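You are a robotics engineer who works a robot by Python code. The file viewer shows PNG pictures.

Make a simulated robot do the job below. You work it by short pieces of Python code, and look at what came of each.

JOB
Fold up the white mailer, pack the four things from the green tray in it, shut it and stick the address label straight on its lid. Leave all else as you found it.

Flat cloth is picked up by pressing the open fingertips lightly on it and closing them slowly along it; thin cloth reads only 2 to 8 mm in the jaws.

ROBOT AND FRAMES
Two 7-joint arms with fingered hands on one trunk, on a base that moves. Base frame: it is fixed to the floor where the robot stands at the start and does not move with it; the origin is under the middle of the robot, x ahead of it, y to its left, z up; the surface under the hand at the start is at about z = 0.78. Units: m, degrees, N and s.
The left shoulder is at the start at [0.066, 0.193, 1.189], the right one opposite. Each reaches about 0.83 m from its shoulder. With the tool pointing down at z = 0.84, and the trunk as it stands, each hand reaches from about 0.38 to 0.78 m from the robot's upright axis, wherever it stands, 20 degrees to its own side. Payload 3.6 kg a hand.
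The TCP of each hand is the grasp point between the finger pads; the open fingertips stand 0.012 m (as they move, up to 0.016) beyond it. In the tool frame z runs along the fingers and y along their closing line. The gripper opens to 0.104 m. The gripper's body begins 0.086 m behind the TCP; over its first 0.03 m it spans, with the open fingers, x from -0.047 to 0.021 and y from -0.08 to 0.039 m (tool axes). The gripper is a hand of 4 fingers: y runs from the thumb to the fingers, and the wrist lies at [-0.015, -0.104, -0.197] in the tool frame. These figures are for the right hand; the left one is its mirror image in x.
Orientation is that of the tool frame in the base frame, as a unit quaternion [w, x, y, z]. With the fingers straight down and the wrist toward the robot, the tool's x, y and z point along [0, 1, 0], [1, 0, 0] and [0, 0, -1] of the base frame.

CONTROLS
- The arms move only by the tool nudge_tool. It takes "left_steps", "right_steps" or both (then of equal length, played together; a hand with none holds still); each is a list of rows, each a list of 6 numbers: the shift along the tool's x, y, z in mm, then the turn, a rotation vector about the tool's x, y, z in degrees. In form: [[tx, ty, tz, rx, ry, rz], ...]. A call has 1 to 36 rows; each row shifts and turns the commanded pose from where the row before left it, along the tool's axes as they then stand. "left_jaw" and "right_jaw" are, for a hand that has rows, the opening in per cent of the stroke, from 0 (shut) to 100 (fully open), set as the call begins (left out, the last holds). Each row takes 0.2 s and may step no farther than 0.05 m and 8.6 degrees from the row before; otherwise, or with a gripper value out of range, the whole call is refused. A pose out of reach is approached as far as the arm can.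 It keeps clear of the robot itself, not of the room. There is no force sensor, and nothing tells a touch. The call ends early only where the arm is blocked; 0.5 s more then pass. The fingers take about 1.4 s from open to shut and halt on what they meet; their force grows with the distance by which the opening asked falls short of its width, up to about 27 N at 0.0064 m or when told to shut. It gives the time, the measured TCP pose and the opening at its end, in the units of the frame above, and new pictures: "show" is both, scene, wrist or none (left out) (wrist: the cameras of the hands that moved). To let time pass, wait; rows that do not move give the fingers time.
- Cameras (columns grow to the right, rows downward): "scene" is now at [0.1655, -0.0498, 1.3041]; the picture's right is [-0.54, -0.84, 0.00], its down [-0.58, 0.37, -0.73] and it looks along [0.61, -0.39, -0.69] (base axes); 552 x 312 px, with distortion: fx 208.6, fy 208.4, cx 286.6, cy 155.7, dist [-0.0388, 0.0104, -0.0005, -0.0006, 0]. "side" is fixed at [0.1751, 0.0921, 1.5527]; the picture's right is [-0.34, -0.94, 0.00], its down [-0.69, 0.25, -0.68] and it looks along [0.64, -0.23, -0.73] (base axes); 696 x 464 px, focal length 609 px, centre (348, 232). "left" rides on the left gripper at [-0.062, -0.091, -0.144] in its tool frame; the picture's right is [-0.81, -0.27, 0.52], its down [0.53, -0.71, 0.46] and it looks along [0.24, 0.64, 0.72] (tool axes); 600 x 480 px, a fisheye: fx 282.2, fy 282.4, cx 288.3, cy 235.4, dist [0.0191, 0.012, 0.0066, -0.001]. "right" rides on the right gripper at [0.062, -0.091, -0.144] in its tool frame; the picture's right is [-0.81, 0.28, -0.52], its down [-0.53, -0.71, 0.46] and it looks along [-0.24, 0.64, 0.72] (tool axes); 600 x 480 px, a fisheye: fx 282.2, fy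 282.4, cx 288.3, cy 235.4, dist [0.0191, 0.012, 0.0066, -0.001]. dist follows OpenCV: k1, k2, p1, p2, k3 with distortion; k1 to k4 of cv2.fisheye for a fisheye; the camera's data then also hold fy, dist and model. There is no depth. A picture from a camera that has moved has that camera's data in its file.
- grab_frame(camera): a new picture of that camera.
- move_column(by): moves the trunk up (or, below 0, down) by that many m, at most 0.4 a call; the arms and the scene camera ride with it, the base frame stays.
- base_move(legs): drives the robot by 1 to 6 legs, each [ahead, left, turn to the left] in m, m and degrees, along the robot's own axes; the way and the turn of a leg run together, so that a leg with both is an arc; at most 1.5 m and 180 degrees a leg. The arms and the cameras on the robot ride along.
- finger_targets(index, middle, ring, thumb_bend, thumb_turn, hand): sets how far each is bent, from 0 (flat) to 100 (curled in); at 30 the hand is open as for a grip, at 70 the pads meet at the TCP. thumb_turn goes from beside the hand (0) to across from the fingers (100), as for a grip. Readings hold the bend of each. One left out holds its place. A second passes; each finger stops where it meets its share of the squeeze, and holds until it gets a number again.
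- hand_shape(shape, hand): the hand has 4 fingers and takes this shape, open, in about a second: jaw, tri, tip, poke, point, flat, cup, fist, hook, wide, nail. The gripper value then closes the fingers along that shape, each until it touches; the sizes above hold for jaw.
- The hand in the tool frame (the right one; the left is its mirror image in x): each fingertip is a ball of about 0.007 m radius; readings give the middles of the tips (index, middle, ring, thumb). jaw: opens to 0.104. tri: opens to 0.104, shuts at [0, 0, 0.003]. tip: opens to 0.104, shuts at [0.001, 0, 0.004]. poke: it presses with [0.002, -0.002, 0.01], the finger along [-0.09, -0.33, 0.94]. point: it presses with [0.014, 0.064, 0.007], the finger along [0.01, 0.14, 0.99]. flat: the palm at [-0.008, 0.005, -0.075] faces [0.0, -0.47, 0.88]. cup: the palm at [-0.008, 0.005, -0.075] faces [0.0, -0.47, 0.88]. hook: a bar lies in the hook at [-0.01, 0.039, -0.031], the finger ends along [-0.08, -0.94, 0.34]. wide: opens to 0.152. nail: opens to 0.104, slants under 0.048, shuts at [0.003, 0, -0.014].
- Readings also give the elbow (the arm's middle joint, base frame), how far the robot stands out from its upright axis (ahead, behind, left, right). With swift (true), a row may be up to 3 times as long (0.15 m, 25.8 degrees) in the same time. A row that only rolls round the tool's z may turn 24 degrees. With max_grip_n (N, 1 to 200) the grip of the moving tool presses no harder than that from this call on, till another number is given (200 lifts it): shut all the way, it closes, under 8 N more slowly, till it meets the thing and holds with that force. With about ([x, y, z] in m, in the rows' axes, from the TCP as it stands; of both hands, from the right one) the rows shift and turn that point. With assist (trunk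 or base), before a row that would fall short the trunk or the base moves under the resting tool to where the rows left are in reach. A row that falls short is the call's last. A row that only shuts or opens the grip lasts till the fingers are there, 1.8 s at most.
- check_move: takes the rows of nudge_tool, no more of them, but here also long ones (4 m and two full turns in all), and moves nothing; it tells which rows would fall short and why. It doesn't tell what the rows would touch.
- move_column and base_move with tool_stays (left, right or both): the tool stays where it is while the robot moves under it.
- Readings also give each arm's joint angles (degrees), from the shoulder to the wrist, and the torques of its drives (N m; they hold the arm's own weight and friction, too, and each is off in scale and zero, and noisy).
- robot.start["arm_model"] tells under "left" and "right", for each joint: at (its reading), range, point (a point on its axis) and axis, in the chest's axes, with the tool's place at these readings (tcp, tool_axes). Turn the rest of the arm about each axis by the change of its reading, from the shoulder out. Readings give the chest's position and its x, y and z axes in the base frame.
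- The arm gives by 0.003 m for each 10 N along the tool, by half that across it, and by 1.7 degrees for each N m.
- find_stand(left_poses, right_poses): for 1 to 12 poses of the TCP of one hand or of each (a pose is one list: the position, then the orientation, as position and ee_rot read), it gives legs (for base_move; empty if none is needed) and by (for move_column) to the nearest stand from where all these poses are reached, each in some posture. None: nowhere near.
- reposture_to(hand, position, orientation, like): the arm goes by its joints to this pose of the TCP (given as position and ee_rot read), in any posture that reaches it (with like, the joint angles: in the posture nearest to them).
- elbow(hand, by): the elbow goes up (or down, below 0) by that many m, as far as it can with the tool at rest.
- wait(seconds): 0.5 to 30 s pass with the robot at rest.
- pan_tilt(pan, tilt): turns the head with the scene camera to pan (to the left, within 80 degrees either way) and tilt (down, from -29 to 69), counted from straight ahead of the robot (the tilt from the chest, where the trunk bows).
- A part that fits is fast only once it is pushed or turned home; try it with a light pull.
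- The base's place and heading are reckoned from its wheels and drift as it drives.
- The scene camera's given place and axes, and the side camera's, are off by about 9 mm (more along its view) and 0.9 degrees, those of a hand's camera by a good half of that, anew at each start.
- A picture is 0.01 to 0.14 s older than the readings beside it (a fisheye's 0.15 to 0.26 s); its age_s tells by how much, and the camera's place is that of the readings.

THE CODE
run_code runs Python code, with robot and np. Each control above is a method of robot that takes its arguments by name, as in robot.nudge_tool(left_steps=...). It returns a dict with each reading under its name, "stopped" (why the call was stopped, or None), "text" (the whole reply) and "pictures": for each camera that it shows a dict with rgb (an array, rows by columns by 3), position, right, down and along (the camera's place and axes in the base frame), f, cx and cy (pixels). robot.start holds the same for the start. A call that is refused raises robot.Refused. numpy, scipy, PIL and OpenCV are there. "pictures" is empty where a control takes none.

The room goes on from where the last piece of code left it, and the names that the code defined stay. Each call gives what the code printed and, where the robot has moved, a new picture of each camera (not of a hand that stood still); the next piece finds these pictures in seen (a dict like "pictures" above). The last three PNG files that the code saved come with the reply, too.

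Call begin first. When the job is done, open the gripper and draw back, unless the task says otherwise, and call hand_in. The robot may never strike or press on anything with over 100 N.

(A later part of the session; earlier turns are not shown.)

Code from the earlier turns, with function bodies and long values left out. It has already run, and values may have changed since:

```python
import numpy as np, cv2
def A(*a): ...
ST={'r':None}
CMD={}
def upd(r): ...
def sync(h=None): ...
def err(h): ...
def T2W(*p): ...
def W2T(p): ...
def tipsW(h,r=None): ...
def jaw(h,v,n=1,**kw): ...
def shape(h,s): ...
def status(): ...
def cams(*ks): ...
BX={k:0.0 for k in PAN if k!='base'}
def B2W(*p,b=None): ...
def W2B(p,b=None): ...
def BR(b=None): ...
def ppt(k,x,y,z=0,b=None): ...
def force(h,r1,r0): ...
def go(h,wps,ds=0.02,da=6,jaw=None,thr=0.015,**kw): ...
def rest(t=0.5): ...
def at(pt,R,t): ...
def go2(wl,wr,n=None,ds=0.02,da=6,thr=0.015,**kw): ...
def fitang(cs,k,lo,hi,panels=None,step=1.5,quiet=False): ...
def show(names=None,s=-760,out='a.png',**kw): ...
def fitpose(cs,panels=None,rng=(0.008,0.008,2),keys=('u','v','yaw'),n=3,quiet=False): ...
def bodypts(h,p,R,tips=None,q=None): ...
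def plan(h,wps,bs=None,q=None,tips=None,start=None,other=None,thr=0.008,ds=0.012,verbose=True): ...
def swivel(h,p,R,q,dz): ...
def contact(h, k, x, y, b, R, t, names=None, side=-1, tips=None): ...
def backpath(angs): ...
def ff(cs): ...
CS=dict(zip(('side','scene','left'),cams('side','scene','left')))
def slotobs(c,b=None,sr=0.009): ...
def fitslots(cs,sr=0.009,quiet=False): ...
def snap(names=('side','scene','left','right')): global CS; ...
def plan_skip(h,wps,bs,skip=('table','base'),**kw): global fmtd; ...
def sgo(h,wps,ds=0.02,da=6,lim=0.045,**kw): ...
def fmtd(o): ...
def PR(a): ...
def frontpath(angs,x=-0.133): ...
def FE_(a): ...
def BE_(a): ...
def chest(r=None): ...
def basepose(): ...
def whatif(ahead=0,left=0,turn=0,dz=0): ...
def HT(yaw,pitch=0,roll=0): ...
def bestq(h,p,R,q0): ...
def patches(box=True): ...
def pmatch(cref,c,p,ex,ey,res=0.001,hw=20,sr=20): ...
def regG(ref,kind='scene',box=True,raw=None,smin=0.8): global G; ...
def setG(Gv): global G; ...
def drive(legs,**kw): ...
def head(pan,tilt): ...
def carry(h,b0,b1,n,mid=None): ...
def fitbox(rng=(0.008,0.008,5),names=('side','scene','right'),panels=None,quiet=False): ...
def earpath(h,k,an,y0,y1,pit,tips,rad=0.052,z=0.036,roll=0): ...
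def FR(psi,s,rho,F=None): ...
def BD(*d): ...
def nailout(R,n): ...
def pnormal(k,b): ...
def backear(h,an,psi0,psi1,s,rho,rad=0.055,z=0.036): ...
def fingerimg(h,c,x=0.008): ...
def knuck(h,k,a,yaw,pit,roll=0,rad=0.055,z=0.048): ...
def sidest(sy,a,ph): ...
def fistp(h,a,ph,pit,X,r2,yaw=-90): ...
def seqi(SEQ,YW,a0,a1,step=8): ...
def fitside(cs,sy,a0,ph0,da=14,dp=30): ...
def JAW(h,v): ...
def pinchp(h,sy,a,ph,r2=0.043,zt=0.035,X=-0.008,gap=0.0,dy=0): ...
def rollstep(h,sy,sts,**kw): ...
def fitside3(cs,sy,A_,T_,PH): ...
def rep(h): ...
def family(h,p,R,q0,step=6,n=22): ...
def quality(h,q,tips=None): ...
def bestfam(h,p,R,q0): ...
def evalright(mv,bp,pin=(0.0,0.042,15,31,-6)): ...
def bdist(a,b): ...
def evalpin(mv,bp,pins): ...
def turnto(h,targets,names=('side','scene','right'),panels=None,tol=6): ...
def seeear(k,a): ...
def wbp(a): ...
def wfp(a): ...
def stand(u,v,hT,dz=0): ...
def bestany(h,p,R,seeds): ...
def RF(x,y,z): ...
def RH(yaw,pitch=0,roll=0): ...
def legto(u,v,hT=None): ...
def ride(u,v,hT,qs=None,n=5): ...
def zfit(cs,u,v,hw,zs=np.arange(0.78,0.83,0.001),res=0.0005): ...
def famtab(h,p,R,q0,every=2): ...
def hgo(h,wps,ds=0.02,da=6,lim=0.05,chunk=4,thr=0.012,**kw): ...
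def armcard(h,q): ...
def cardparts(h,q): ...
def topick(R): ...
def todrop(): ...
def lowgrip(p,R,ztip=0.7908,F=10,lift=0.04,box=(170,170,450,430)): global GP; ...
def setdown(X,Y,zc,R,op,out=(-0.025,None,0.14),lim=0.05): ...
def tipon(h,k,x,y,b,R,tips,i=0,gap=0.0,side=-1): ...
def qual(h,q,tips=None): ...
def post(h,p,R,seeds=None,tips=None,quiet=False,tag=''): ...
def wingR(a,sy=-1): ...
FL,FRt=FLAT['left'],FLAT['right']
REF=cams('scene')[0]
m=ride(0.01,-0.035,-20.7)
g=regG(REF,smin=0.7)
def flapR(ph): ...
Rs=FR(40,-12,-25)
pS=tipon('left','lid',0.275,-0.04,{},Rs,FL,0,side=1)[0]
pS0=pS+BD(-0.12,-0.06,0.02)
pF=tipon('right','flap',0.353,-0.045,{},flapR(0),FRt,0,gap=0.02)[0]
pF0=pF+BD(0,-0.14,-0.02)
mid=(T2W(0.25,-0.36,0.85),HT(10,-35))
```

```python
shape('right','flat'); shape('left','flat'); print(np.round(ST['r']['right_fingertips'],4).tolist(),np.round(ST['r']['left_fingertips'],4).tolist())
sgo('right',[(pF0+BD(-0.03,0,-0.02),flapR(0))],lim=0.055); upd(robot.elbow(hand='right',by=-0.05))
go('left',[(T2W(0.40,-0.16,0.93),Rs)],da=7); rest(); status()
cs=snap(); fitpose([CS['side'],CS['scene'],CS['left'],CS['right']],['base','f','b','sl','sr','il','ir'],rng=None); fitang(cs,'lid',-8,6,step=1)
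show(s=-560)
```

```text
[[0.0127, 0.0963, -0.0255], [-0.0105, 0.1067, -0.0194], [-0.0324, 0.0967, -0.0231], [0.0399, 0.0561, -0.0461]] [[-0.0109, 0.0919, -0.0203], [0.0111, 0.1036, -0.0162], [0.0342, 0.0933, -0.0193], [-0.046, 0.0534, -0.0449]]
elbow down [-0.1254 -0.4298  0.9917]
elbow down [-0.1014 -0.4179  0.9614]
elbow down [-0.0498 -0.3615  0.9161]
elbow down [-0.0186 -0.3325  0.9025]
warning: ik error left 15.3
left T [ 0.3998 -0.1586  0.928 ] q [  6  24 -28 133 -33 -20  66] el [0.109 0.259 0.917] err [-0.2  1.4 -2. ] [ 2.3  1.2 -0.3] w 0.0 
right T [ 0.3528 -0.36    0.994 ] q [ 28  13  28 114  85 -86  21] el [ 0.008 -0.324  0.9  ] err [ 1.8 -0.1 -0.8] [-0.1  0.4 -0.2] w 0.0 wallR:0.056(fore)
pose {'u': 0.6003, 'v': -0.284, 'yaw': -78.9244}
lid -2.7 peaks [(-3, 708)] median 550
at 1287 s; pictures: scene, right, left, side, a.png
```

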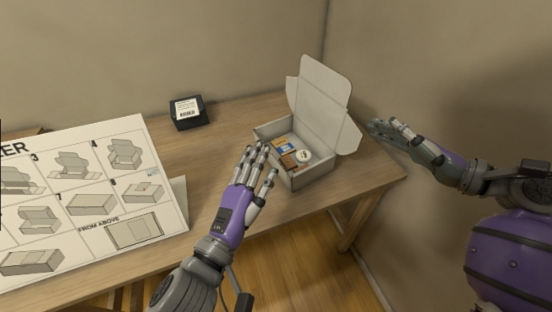

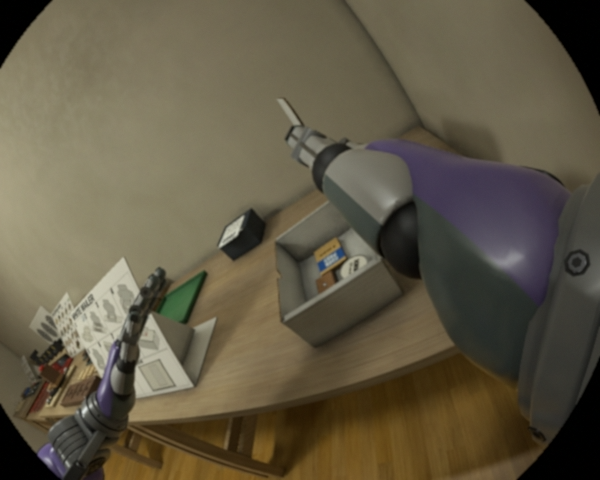

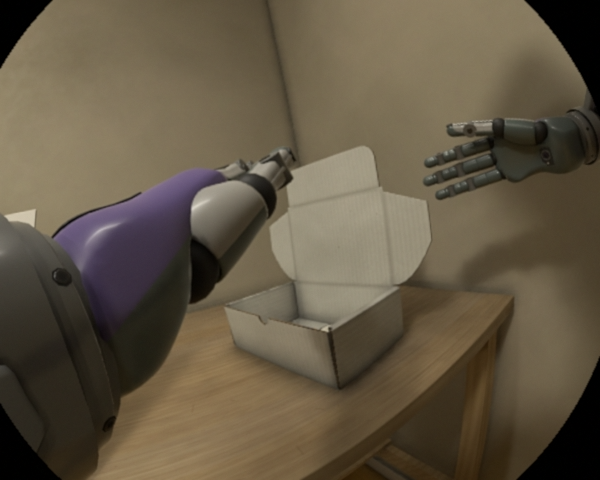

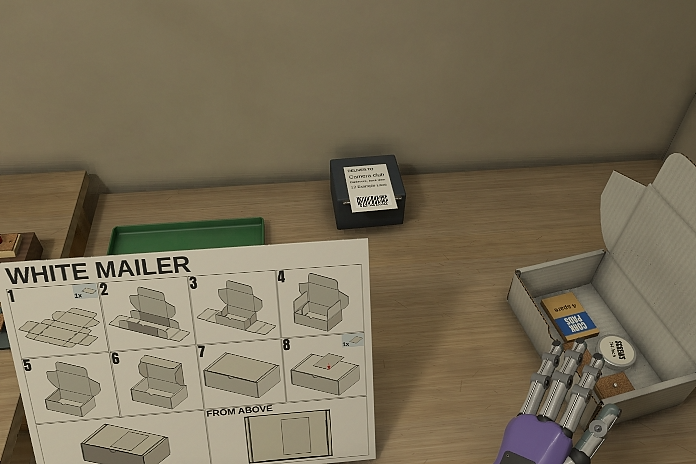

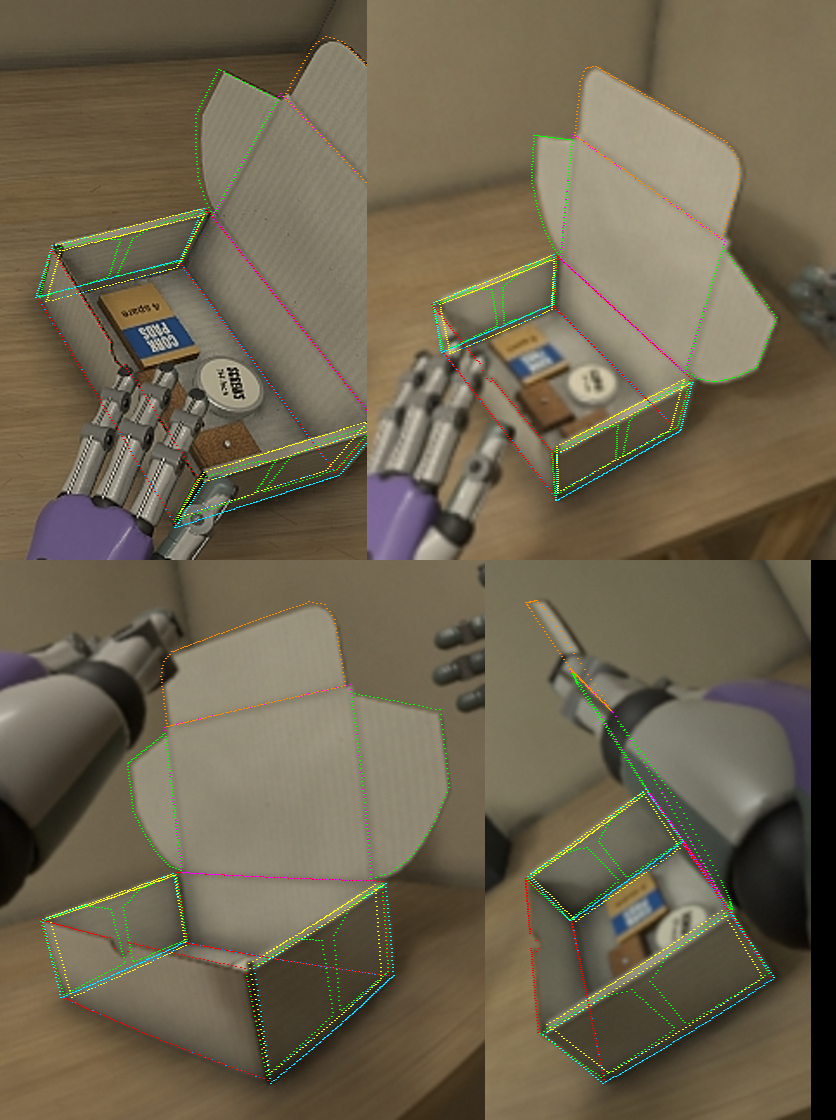

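```python
BX.update(u=0.601,v=-0.287,yaw=-79.5,lid=-2.3)
shape('left','flat'); FLn=A(ST['r']['left_fingertips']); FRn=A(ST['r']['right_fingertips']); print(FLn.round(4).tolist())
Rs=FR(35,-14,-10)
pS=tipon('left','lid',0.277,-0.045,{},Rs,FLn,0,side=1)[0]
print(W2B(pS+FLn@Rs.T).round(4))
qL=plan('left',[(pS+BD(-0.03,0,0),Rs),(pS,Rs),(pS-A(0,0,0.006),Rs),(pS-A(0,0,0.006),Rs)],bs=[None,None,{'flap':50},{'flap':100}],tips=FLn,thr=0.012)
oth=bodypts('left',pS-A(0,0,0.006),Rs,FLn,qL)
def flapP(ph,r,gap=0,lid=None,Y=-0.05):
    b={'flap':ph}
    if lid is not None: b['lid']=lid
    return tipon('right','flap',0.295+r,Y,b,flapR(ph),FRn,0,gap=gap)
phs=[0,15,30,45,60,75,90,100]
wps=[(flapP(0,0.06,0.012)[0]+BD(0,-0.08,0),flapR(0)),flapP(0,0.06,0.012)]+[flapP(p,0.06-0.0001*p) for p in phs]
plan('right',wps,bs=[None,None]+[{'flap':p} for p in phs],tips=FRn,other=oth)
```

```text
[[-0.0119, 0.0968, -0.0238], [0.0095, 0.1062, -0.0192], [0.0324, 0.0969, -0.0237], [-0.0406, 0.0564, -0.0469]]
[[ 0.0786 -0.045   0.2026]
 [ 0.0745 -0.0216  0.2042]
 [ 0.0552 -0.0081  0.1952]
 [ 0.0605 -0.0942  0.1873]]
0 q [ 39   1 -32  88 -43  -9  60]    | 
1 q [ 41  -5 -30  81 -46  -6  59]    | index_tip/lid:0 middle_tip/lid:4 index/lid:8 middle/lid:12
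2 q [ 40  -6 -28  80 -47  -5  59]    | index_tip/lid:0 middle_tip/lid:4 index/lid:8 middle/lid:11
3 q [ 40  -6 -28  80 -47  -5  59]    | index_tip/lid:0 middle_tip/lid:4 index/lid:8 middle/lid:11
0 q [ 41  16  22 107  82 -85  26]  wallR:0.040(fore)  | 
1 q [ 51  12  14  95  75 -79  24]  wallR:0.042(fore)  | 
2 q [ 50  11  13  98  74 -79  25]   other:37 | index_tip/flap:0 index/flap:5 middle_tip/flap:8
3 q [ 50  14  10 100  71 -79  17]   other:37 | index_tip/flap:0 index/flap:6 middle_tip/flap:7
4 q [ 50  16   7 102  67 -79   8]   other:36 | index_tip/flap:0 index/flap:6 middle_tip/flap:6
5 q [ 51  19   3 104  64 -78   0]   other:35 | index_tip/flap:0 middle_tip/flap:5 index/flap:6 middle/flap:8
6 q [ 51  22  -1 104  61 -77 -10]   other:33 | index_tip/flap:0 middle_tip/flap:4 index/flap:7 thumb_tip/flap:7 middle/flap:7
7 q [ 53  24  -5 105  58 -76 -19]   other:30 | index_tip/flap:0 middle_tip/flap:3 thumb_tip/flap:5 middle/flap:6 index/flap:7
8 q [ 54  27  -8 104  56 -75 -29]   other:23 | index_tip/flap:0 middle_tip/flap:2 thumb_tip/flap:4 middle/flap:5 index/flap:7 ring_tip/flap:7
9 q [ 55  28 -11 104  54 -74 -36]   other:18 | index_tip/flap:0 middle_tip/flap:1 thumb_tip/flap:4 middle/flap:5 ring_tip/flap:6 index/flap:7
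at 1288 s; pictures: scene, side
```

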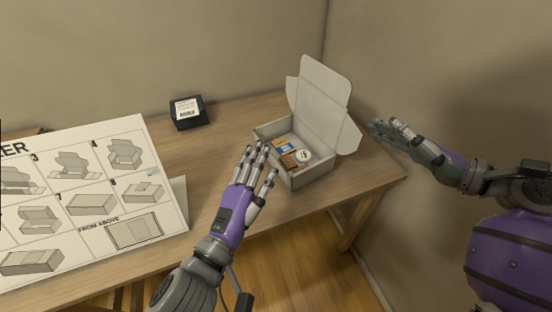

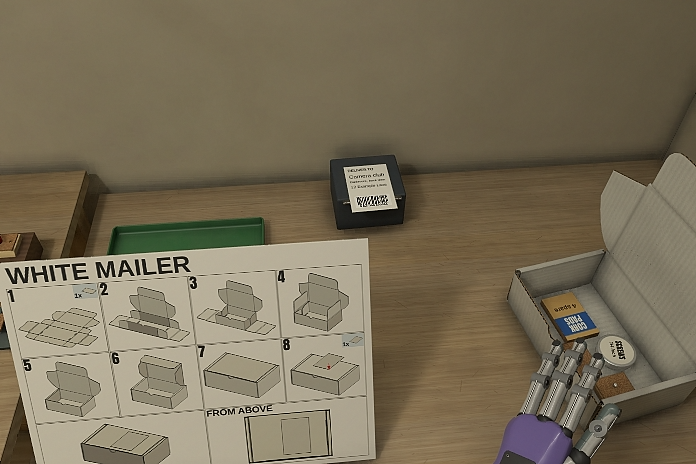

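```python
def flapR(ph): return FR(101,8+0.27*ph,72-0.98*ph)
def flapP(ph,r,gap=0,lid=None,Y=-0.042):
    b={'flap':ph}
    if lid is not None: b['lid']=lid
    return tipon('right','flap',0.295+r,Y,b,flapR(ph),FRn,0,gap=gap)
go('left',[(pS+BD(-0.04,0,0),Rs)]); 
sgo('right',[(flapP(0,0.06,0.012)[0]+BD(0,-0.08,0),flapR(0)),flapP(0,0.06,0.012)],lim=0.035)
go2([(pS+BD(-0.001,0,0),Rs)],[flapP(0,0.06,0.003)],ds=0.008); R0=rest(); status()
print(W2B(tipsW('left')).round(4)[:2],W2B(tipsW('right')).round(4)[:2],W2B(ppt('flap',0.355,-0.042,-0.0027)))
cs=snap(); show(s=-560,pts=np.vstack([tipsW('left')[:1],tipsW('right')[:1]]))
```

```text
left T [ 0.541  -0.3459  0.8779] q [ 42  -2 -34  81 -44 -10  61] el [0.234 0.06  0.906] err [ -3.3   3.  -13.6] [ 2.5  1.4 -0.2] w 0.0 table:0.059(fore)
right T [ 0.4959 -0.3484  1.031 ] q [ 51  13  11  96  74 -76  23] el [ 0.119 -0.358  0.937] err [ 0.4  0.4 -1.4] [0.2 0.2 0.3] w 0.0 wallR:0.067(fore)
[[ 0.0786 -0.0463  0.1872]
 [ 0.0746 -0.0228  0.1885]] [[ 0.1032 -0.0412  0.2773]
 [ 0.1106 -0.0308  0.2544]] [ 0.0937 -0.042   0.2798]
at 1294 s; pictures: scene, right, left, side, a.png
```

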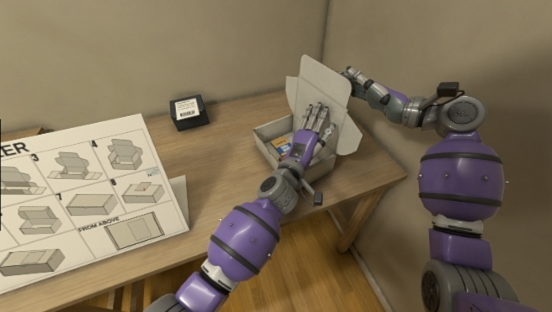

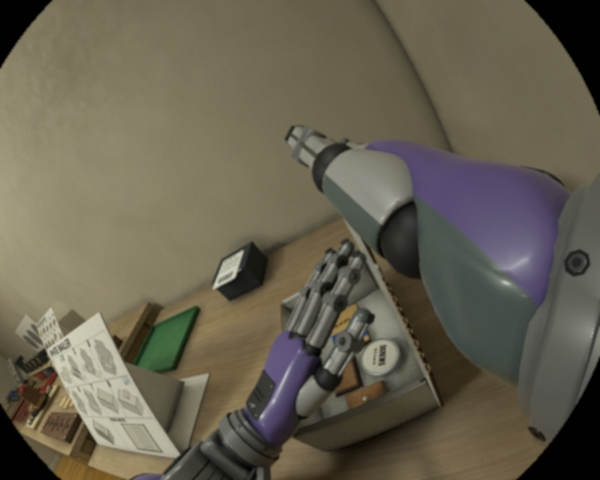

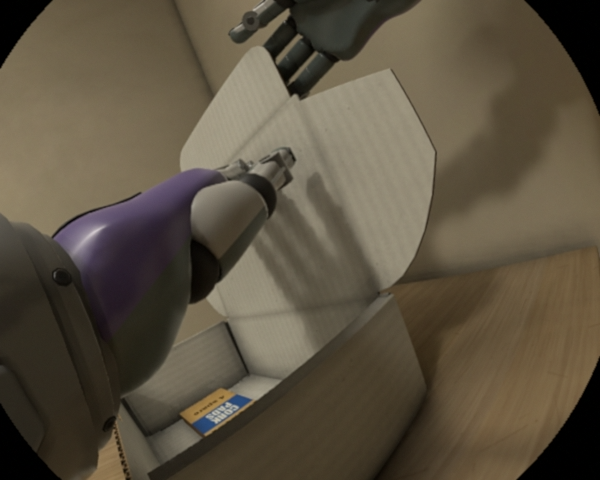

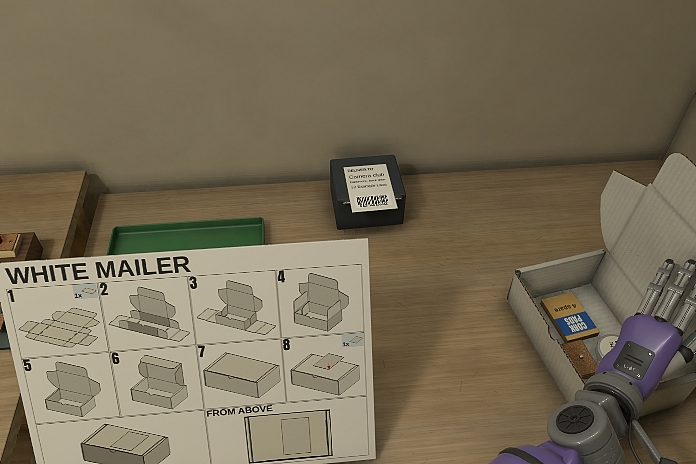

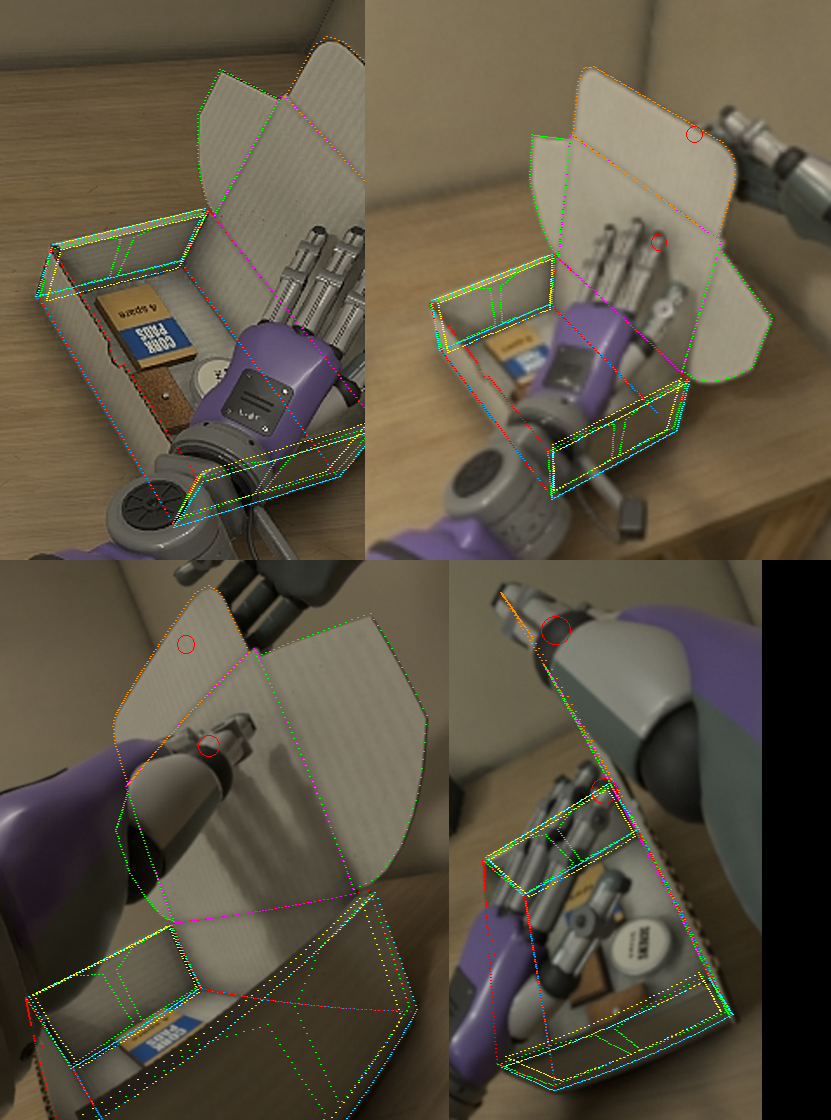

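```python
sync('left')
go('left',[(CMD['left'][0]+BD(-0.005,0,0),None),(pS+BD(-0.006,0,0),Rs),(pS+BD(-0.001,0,0),Rs)],ds=0.008); R0=rest(); status()
print(W2B(tipsW('left')).round(4)[:2])
```

```text
left T [ 0.5459 -0.3487  0.8923] q [ 42  -4 -31  81 -50  -7  64] el [0.228 0.053 0.907] err [1.6 0.2 0.8] [-0.2 -0.1 -0.5] w 0.0 table:0.061(fore)
right T [ 0.4959 -0.3484  1.031 ] q [ 51  13  11  96  74 -76  23] el [ 0.119 -0.358  0.937] err [ 0.4  0.3 -1.4] [0.2 0.2 0.3] w 0.0 wallR:0.067(fore)
[[ 0.0775 -0.0437  0.2035]
 [ 0.0736 -0.0203  0.205 ]]
at 1296 s; pictures: scene, left, side
```

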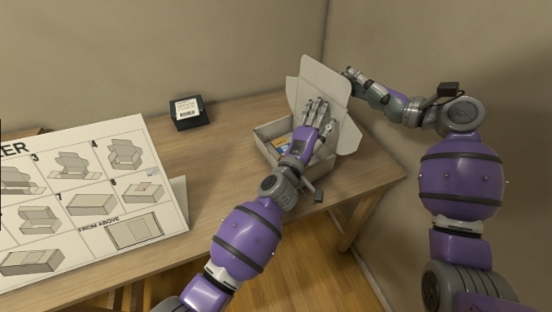

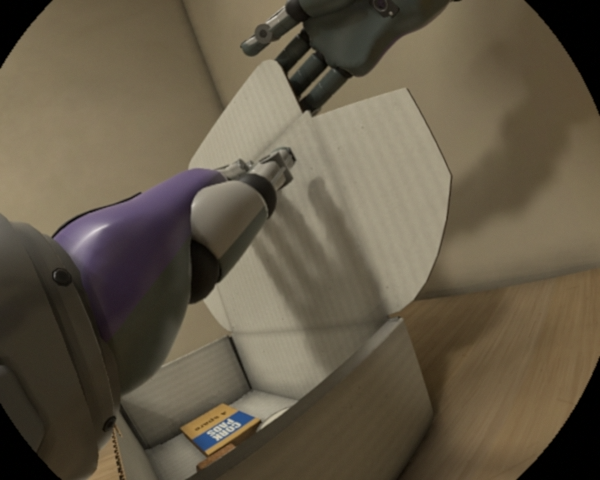

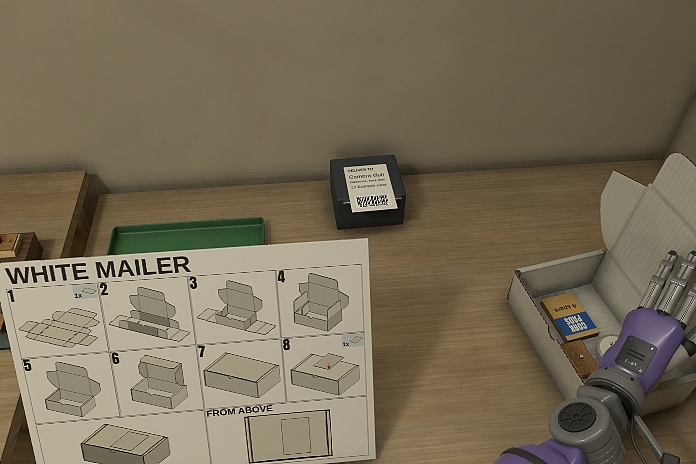

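```python
def rep2():
    for h in ('left','right'):
        F=force(h,ST['r'],R0); print(h,'F(B)',(T2W(F)@BR()).round(1),'err',(err(h)[0]@BR()).round(1),'tip0',W2B(tipsW(h))[0].round(4))
phs=[0,5,10,15,20,25,30,35]
L=[(pS+BD(0.001+0.002*min(p/25,1),0,-0.004*p/35),Rs) for p in phs]; Rr=[flapP(p,0.06-0.0001*p,-0.002*min(p/25,1)) for p in phs]
go2(L,Rr,n=1); rest(); rep2()
cs=snap(); Bold=dict(BX)
fitpose([CS['side'],CS['scene'],CS['right']],['base','f','b','sl','sr','il','ir'],rng=(0.004,0.012,3)); fitang(cs,'lid',-10,25,panels=['lid','wl','wr'],step=1.5); fitang(cs,'flap',0,50)
show(s=-560,pts=np.vstack([tipsW('left')[:1],tipsW('right')[:1]]))
```

```text
left F(B) [-4.8 -0.9  1.9] err [-2.2  0.2  2.5] tip0 [ 0.0771 -0.047   0.2025]
right F(B) [1.7 2.8 3.7] err [1.4 1.2 1.7] tip0 [ 0.0654 -0.0413  0.273 ]
pose {'u': 0.6018, 'v': -0.3006, 'yaw': -81.15}
lid 4.5 peaks [(5, 503), (10, 468)] median 277
flap 24.5 peaks [(24, 196), (45, 135), (3, 85)] median 107
at 1298 s; pictures: scene, right, side, a.png
```

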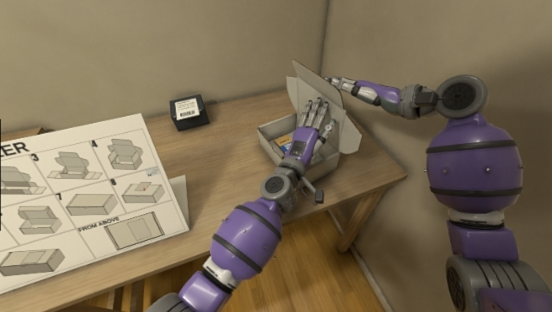

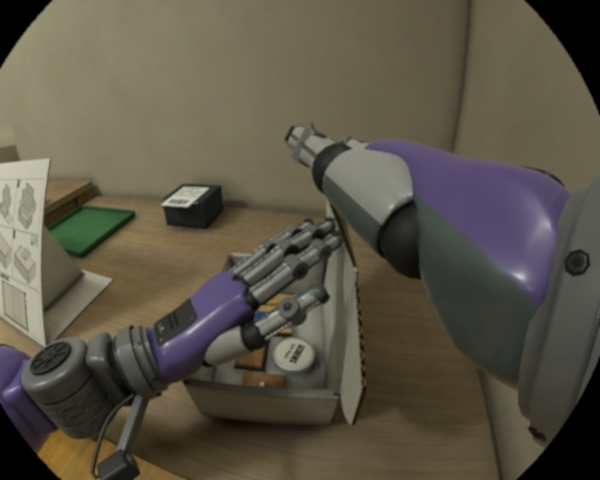

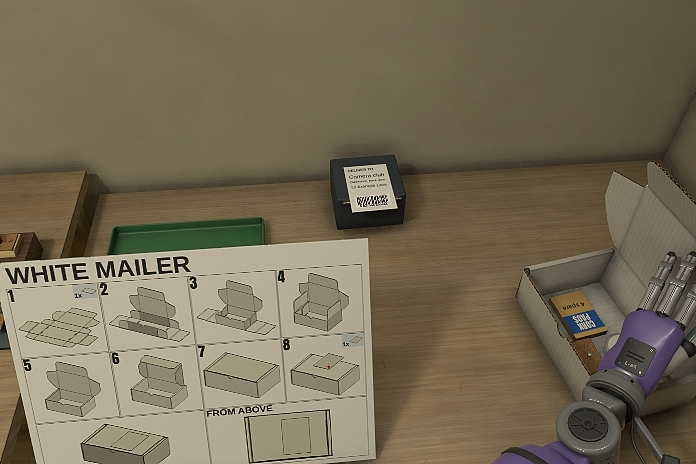

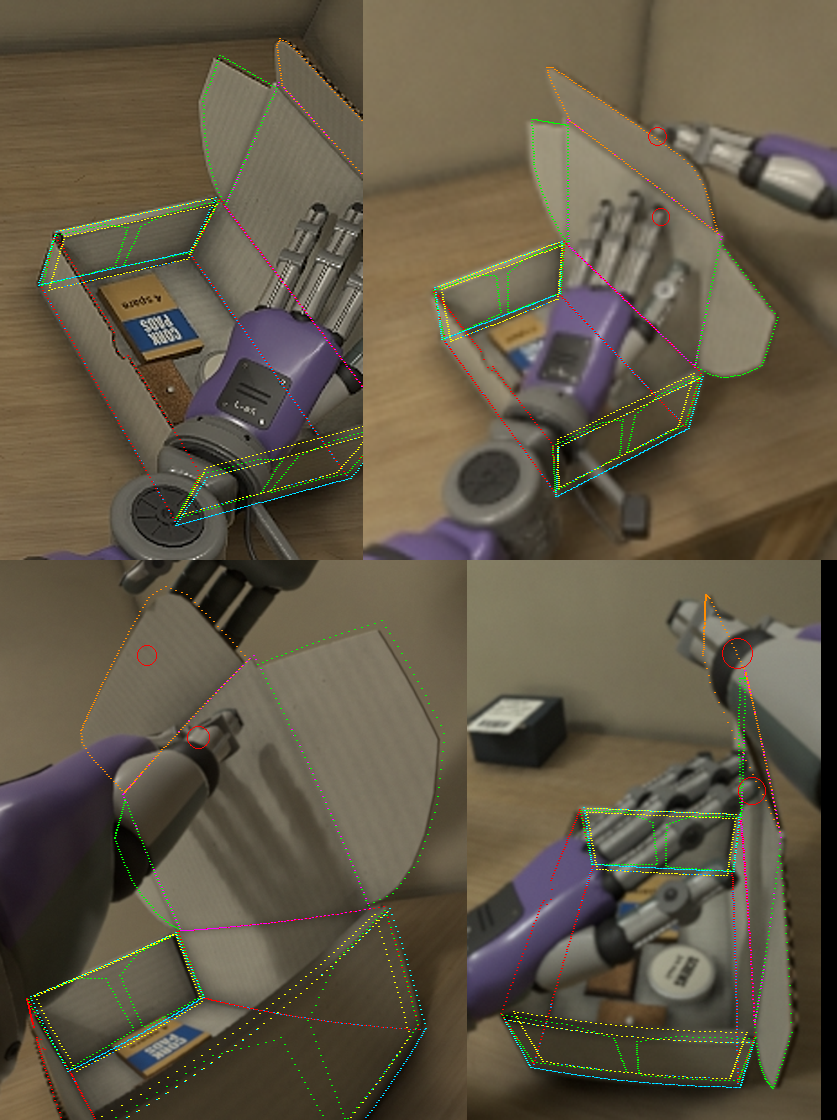

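```python
pL=CMD['left'][0].copy()
phs=[31,36,41,46,51,56,61]
L=[(pL+A(0,0,-0.002*(p-26)/35),Rs) for p in phs]; Rr=[(lambda w,R:at(w,R,FRn[0]))(ppt('flap',0.295+0.056,-0.042,-0.0077,{**BX,'flap':p}),flapR(p+7)) for p in phs]
go2(L,Rr,n=1); rest(); rep2()
cs=snap()
fitpose([CS['side'],CS['scene'],CS['right']],['base','f','b','sl','sr','il','ir'],rng=(0.004,0.008,2)); fitang(cs,'lid',-10,25,panels=['lid','wl','wr'],step=1.5); fitang(cs,'flap',35,75)
show(s=-560,pts=np.vstack([tipsW('left')[:1],tipsW('right')[:1]]))
```

```text
left F(B) [-7.1 -4.3  3. ] err [-1.   0.3  3.3] tip0 [ 0.0654 -0.0414  0.1999]
right F(B) [-0.8  2.6  2.3] err [-0.4 -0.2  0.5] tip0 [ 0.024  -0.0427  0.2496]
pose {'u': 0.6006, 'v': -0.3109, 'yaw': -79.34}
lid 9.0 peaks [(10, 454), (22, 327)] median 297
flap 53.0 peaks [(53, 205), (58, 194), (41, 170)] median 154
at 1301 s; pictures: scene, right, left, side, a.png
```

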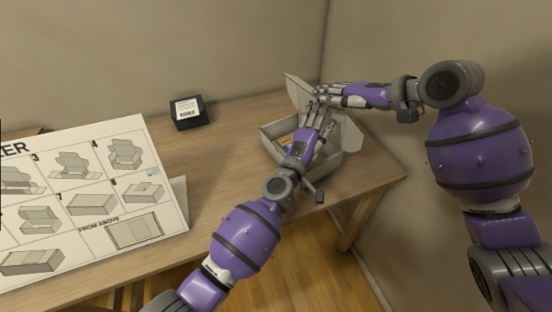

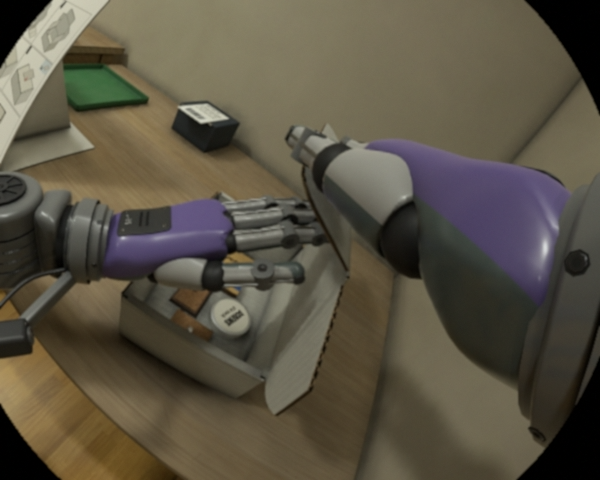

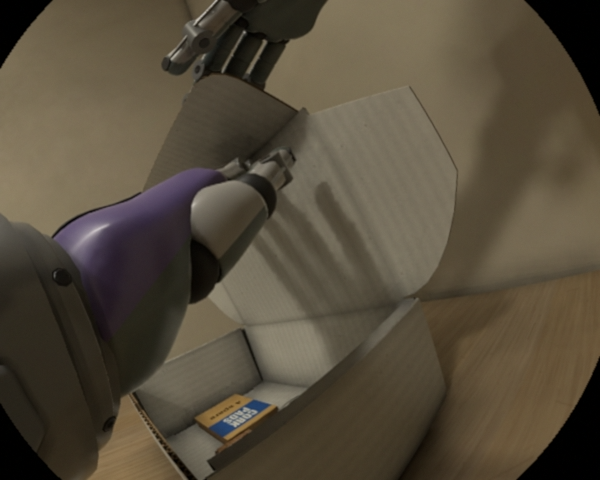

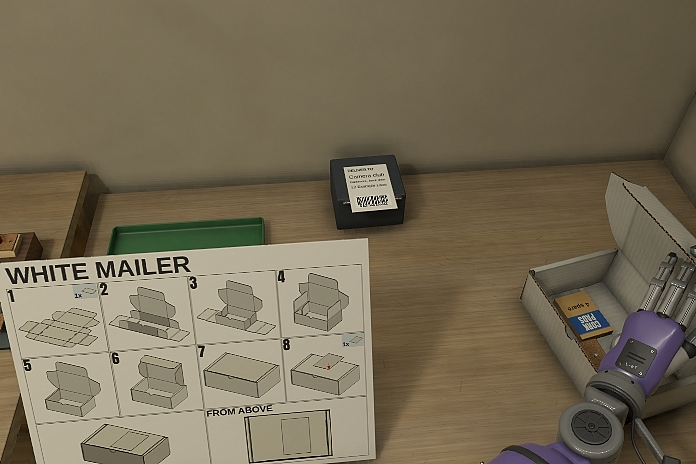

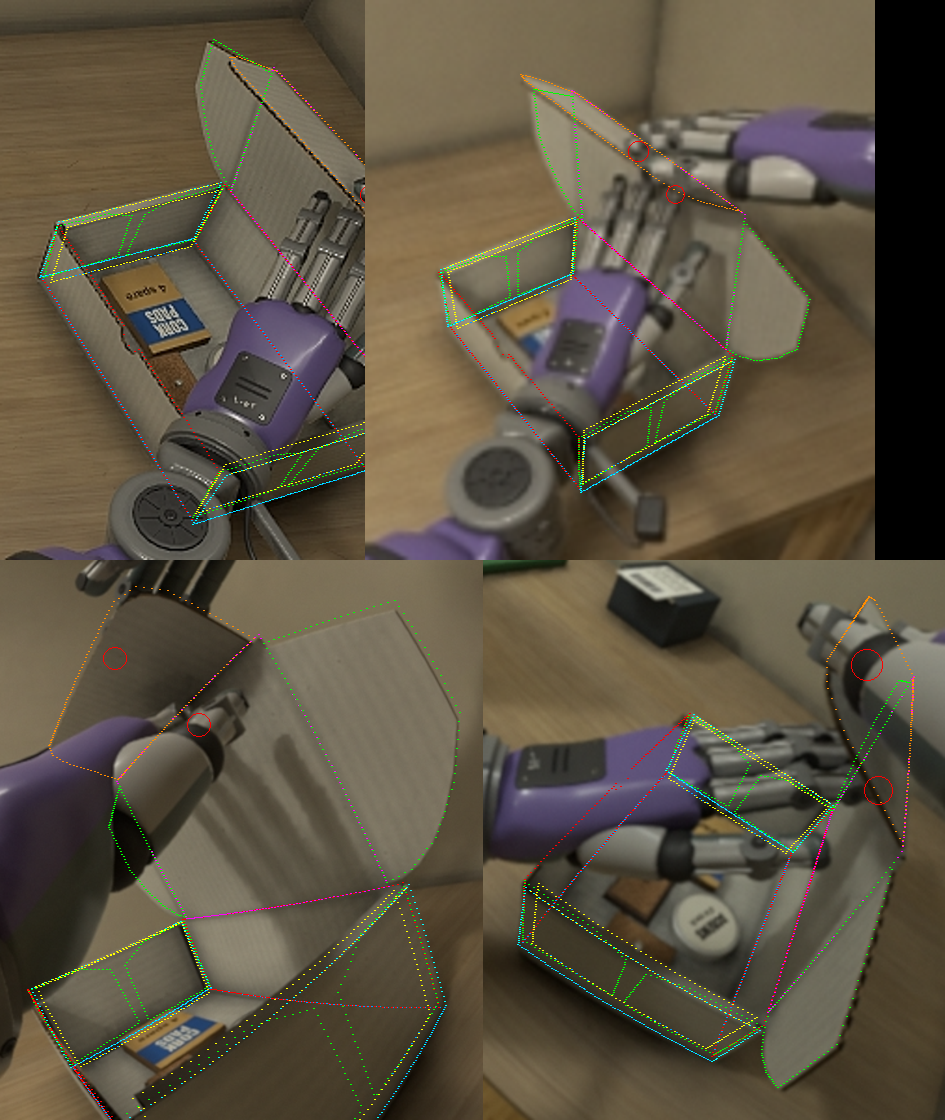

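```python
pL=CMD['left'][0].copy(); BX['flap']=55
phs=[61,66,71,76,81,86,90]
fp=lambda p,g=0,r=0.055: at(ppt('flap',0.295+r,-0.042,-0.0077-g,{**BX,'flap':p}),flapR(p+9),FRn[0])
L=[(pL+A(0,0,-0.002*(p-56)/35),Rs) for p in phs]; Rr=[fp(p) for p in phs]
go2(L,Rr,n=1); rest(); rep2()
cs=snap()
fitpose([CS['side'],CS['scene'],CS['right']],['base','f','b','sl','sr','il','ir'],rng=(0.004,0.008,2)); fitang(cs,'lid',-10,25,panels=['lid','wl','wr'],step=1.5); fitang(cs,'flap',65,105)
show(s=-560,pts=np.vstack([tipsW('left')[:1],tipsW('right')[:1]]))
```

```text
left F(B) [-3.8 -4.7  0.1] err [0.9 0.5 2.1] tip0 [ 0.0586 -0.0398  0.196 ]
right F(B) [-3.   2.1  0.3] err [-0.1  0.7 -0. ] tip0 [ 0.0022 -0.0428  0.2214]
pose {'u': 0.6001, 'v': -0.3125, 'yaw': -78.4}
lid 7.0 peaks [(8, 428)] median 250
flap 87.0 peaks [(86, 244), (71, 130), (104, 128)] median 139
at 1303 s; pictures: scene, right, left, side, a.png
```

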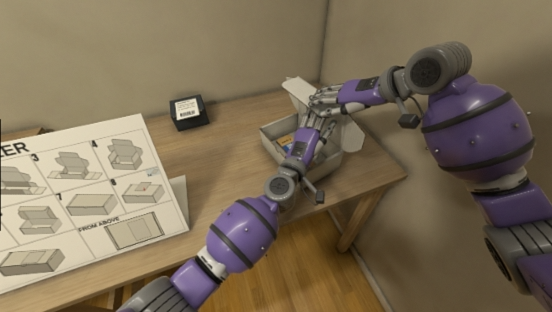

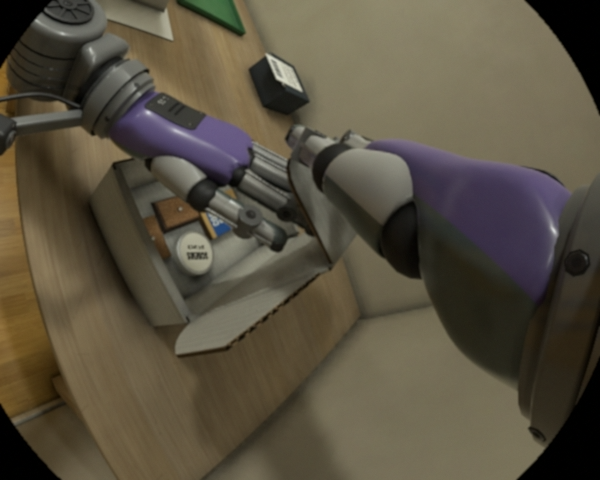

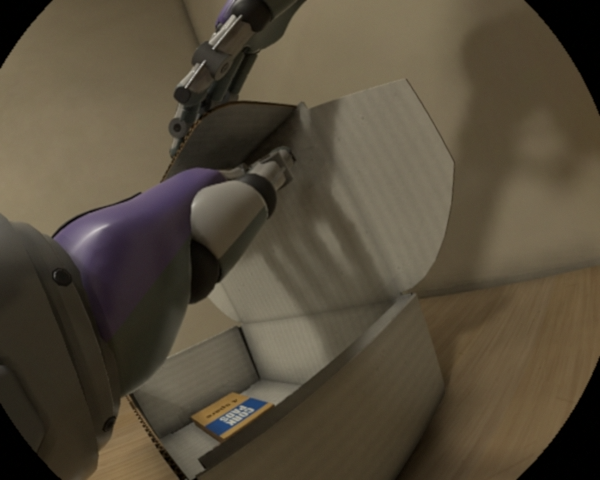

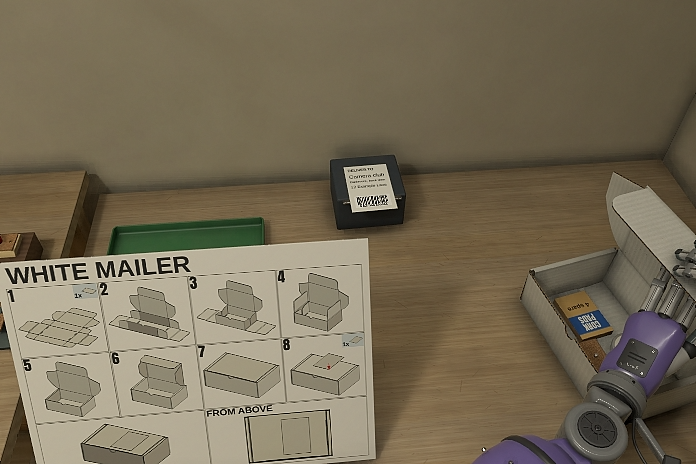

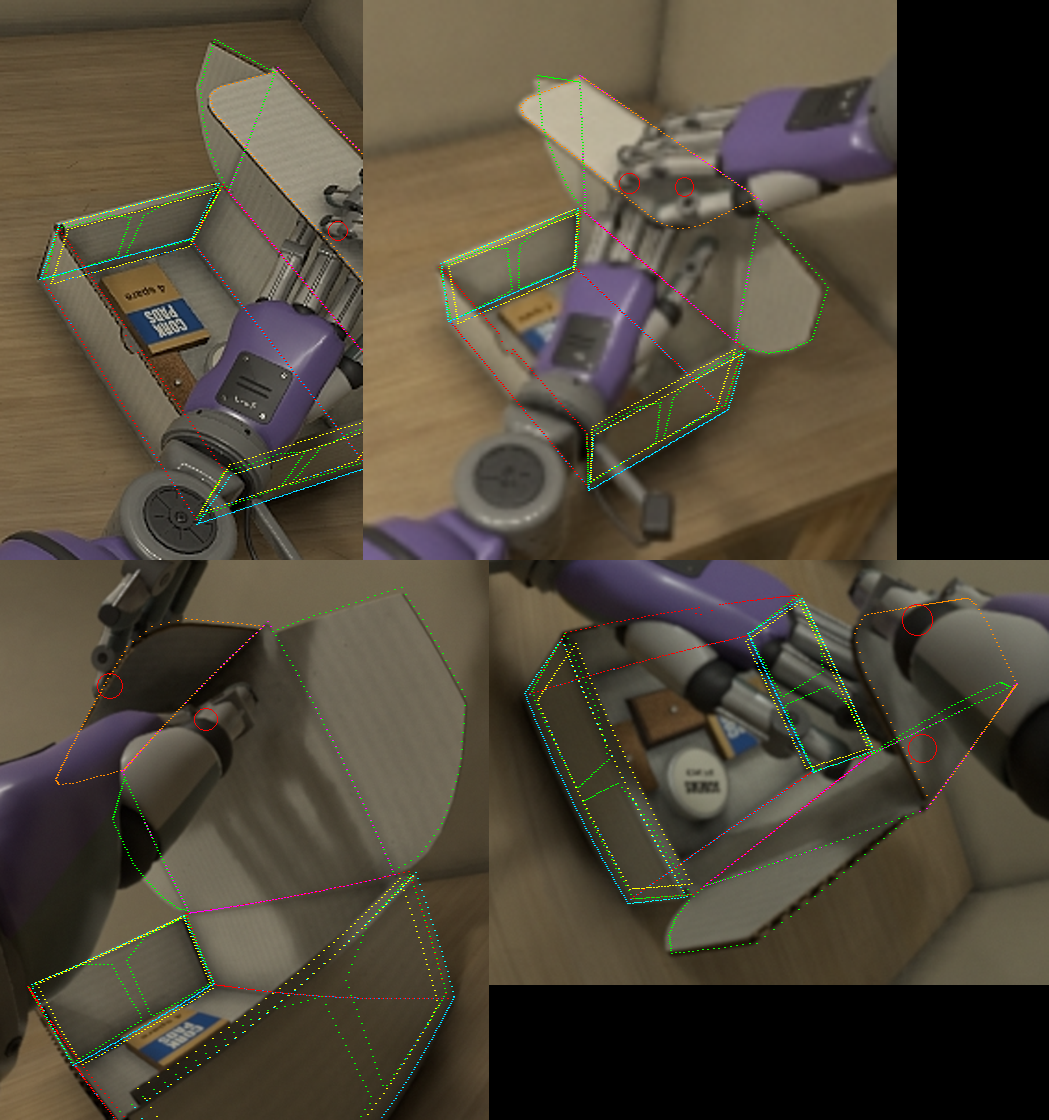

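```python
phs=[82,74,66,58,50]
Rr=[fp(p) for p in phs]+[fp(42,0.015)]
L=[(CMD['left'][0]+A(0,0,0.001*min(i+1,3)),Rs) for i in range(6)]
go2(L,Rr,n=1)
go2([(CMD['left'][0]+BD(-0.07,-0.01,-0.005),Rs)],[(CMD['right'][0]+BD(0.0,-0.12,0.01),None)],ds=0.02); rest(); status()
cs=snap()
fitpose([CS['side'],CS['scene'],CS['right']],['base','f','b','sl','sr','il','ir'],rng=(0.004,0.004,2)); fitang(cs,'lid',-10,15,panels=['lid','wl','wr'],step=1.5); fitang(cs,'flap',45,90)
show(s=-560)
```

```text
left T [ 0.52   -0.2874  0.8834] q [ 39  14 -43  94 -64 -17  93] el [0.249 0.143 0.906] err [-1.2 -1.1  1.8] [-0.3 -0.1 -0.2] w 0.0002 table:0.058(fore)
right T [ 0.3694 -0.3948  1.0102] q [ 40  35  13 119  75 -85  -2] el [ 0.018 -0.435  0.962] err [ 2.9  1.2 -1.2] [-0.  0.  0.] w 0.0 wallR:0.058(fore)
pose {'u': 0.6004, 'v': -0.3118, 'yaw': -78.81}
lid 4.0 peaks [(4, 388), (-2, 381)] median 320
flap 49.0 peaks [(50, 171), (69, 128), (88, 109)] median 126
at 1307 s; pictures: scene, right, left, side, a.png
```

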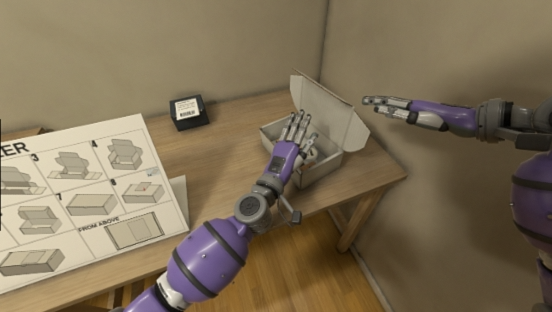

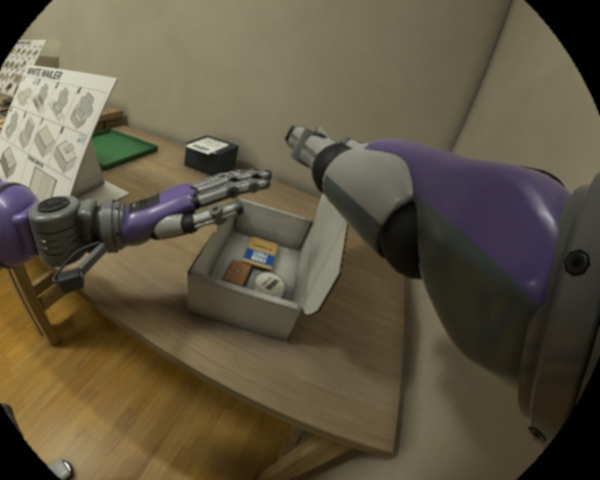

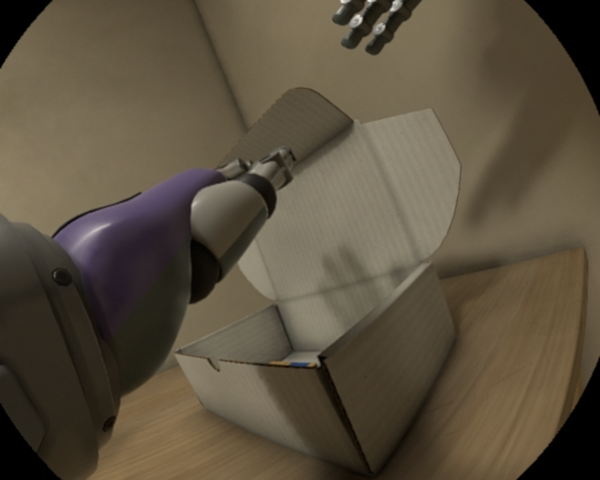

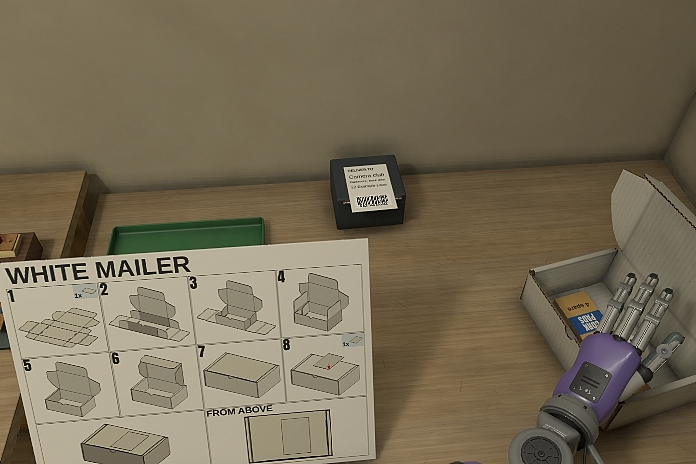

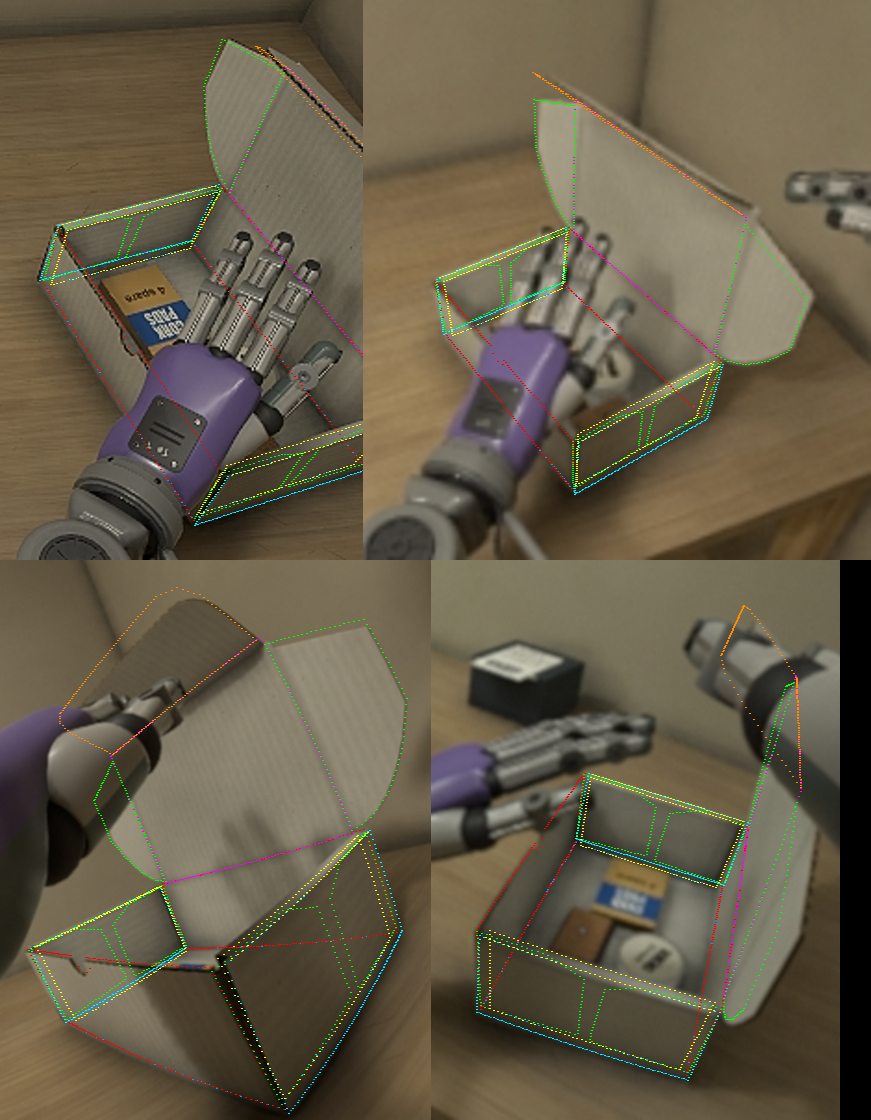

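```python
BX['lid']=-1.5; fitang(cs,'flap',45,80); fitpose(cs,['lid','flap','wl','wr'],rng=None,keys=('lid','flap')); show(s=-480)
def wingR(a,sy=-1): return FR(-sy*(100+0.22*a),22,-sy*80)
def wingP(a,sy,tips,i=1,s=0.078,w=0.054,gap=0,lid=None,Rf=None):
    k='wl' if sy>0 else 'wr'; b={k:a}
    if lid is not None: b['lid']=lid
    return tipon(None,k,0.15+s,sy*(0.105+w),b,(Rf or wingR)(a,sy),tips,i,gap=gap)
Rp=FR(25,48,-10)
pP=at(B2W(0.03,-0.024,0.028),Rp,FLn[1])[0]
qL=plan('left',[(pP+BD(-0.04,0,0.07),Rp),(pP,Rp)],tips=FLn,thr=0.02)
oth=bodypts('left',pP,Rp,FLn,qL); print(W2B(pP+FLn@Rp.T).round(3))
an=[0,15,30,45,60,75,90,100]
wps=[(wingP(0,-1,FRn,gap=0.015)[0]+BD(0,-0.05,0.02),wingR(0)),wingP(0,-1,FRn,gap=0.012)]+[wingP(a,-1,FRn) for a in an]
plan('right',wps,bs=[None,None]+[{'wr':a} for a in an],tips=FRn,other=oth)
```

```text
flap 61.5 peaks [(62, 163), (45, 81)] median 112
pose {'lid': -0.22, 'flap': 58.38}
0 q [ 87  26 -74  96  49 -68  44]    | 
1 q [ 83  17 -77  80  45 -59  41]    | thumb/ir:5 thumb/tr:7 thumb_tip/ir:13 thumb/sr:14 thumb_tip/tr:16 thumb/efr:18 thumb/ebr:18 thumb_tip/ebr:19
[[ 0.034 -0.046  0.036]
 [ 0.03  -0.024  0.028]
 [ 0.01  -0.009  0.031]
 [ 0.016 -0.087  0.067]]
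0 q [ 25  25  28 113  86 -87  32]  wallR:0.023(fore)  | 
1 q [ 31  23  20 107  80 -83  30]  wallR:0.026(fore)  | index_tip/wr:5
2 q [ 30  22  20 109  79 -82  32]  wallR:0.048(fore)  | index_tip/wr:-7 index/wr:-2 middle_tip/wr:0 middle/wr:1 ring_tip/wr:6
3 q [ 30  22  19 109  81 -84  30]  wallR:0.048(fore)  | index_tip/wr:-5 middle_tip/wr:0 index/wr:2 middle/wr:4
4 q [ 31  23  18 109  83 -86  29]  wallR:0.049(fore)  | index_tip/wr:-3 middle_tip/wr:0 index/wr:5 middle/wr:6
5 q [ 32  23  16 107  84 -87  28]  wallR:0.049(fore)  | index_tip/wr:-1 middle_tip/wr:0 index/wr:8 middle/wr:8
6 q [ 35  23  14 105  85 -89  26]  wallR:0.049(fore)  | middle_tip/wr:0 index_tip/wr:1
7 q [ 38  23  11 101  86 -90  25]  wallR:0.046(fore)  | middle_tip/wr:0 index_tip/wr:4
8 q [ 42  23   8  96  86 -92  22]  wallR:0.042(fore)  | middle_tip/wr:0 index_tip/wr:5 middle/wr:8
9 q [ 45  23   7  93  87 -93  20]  wallR:0.037(fore)  | middle_tip/wr:0 index_tip/wr:6 middle/wr:7
at 1307 s; pictures: a.png
```

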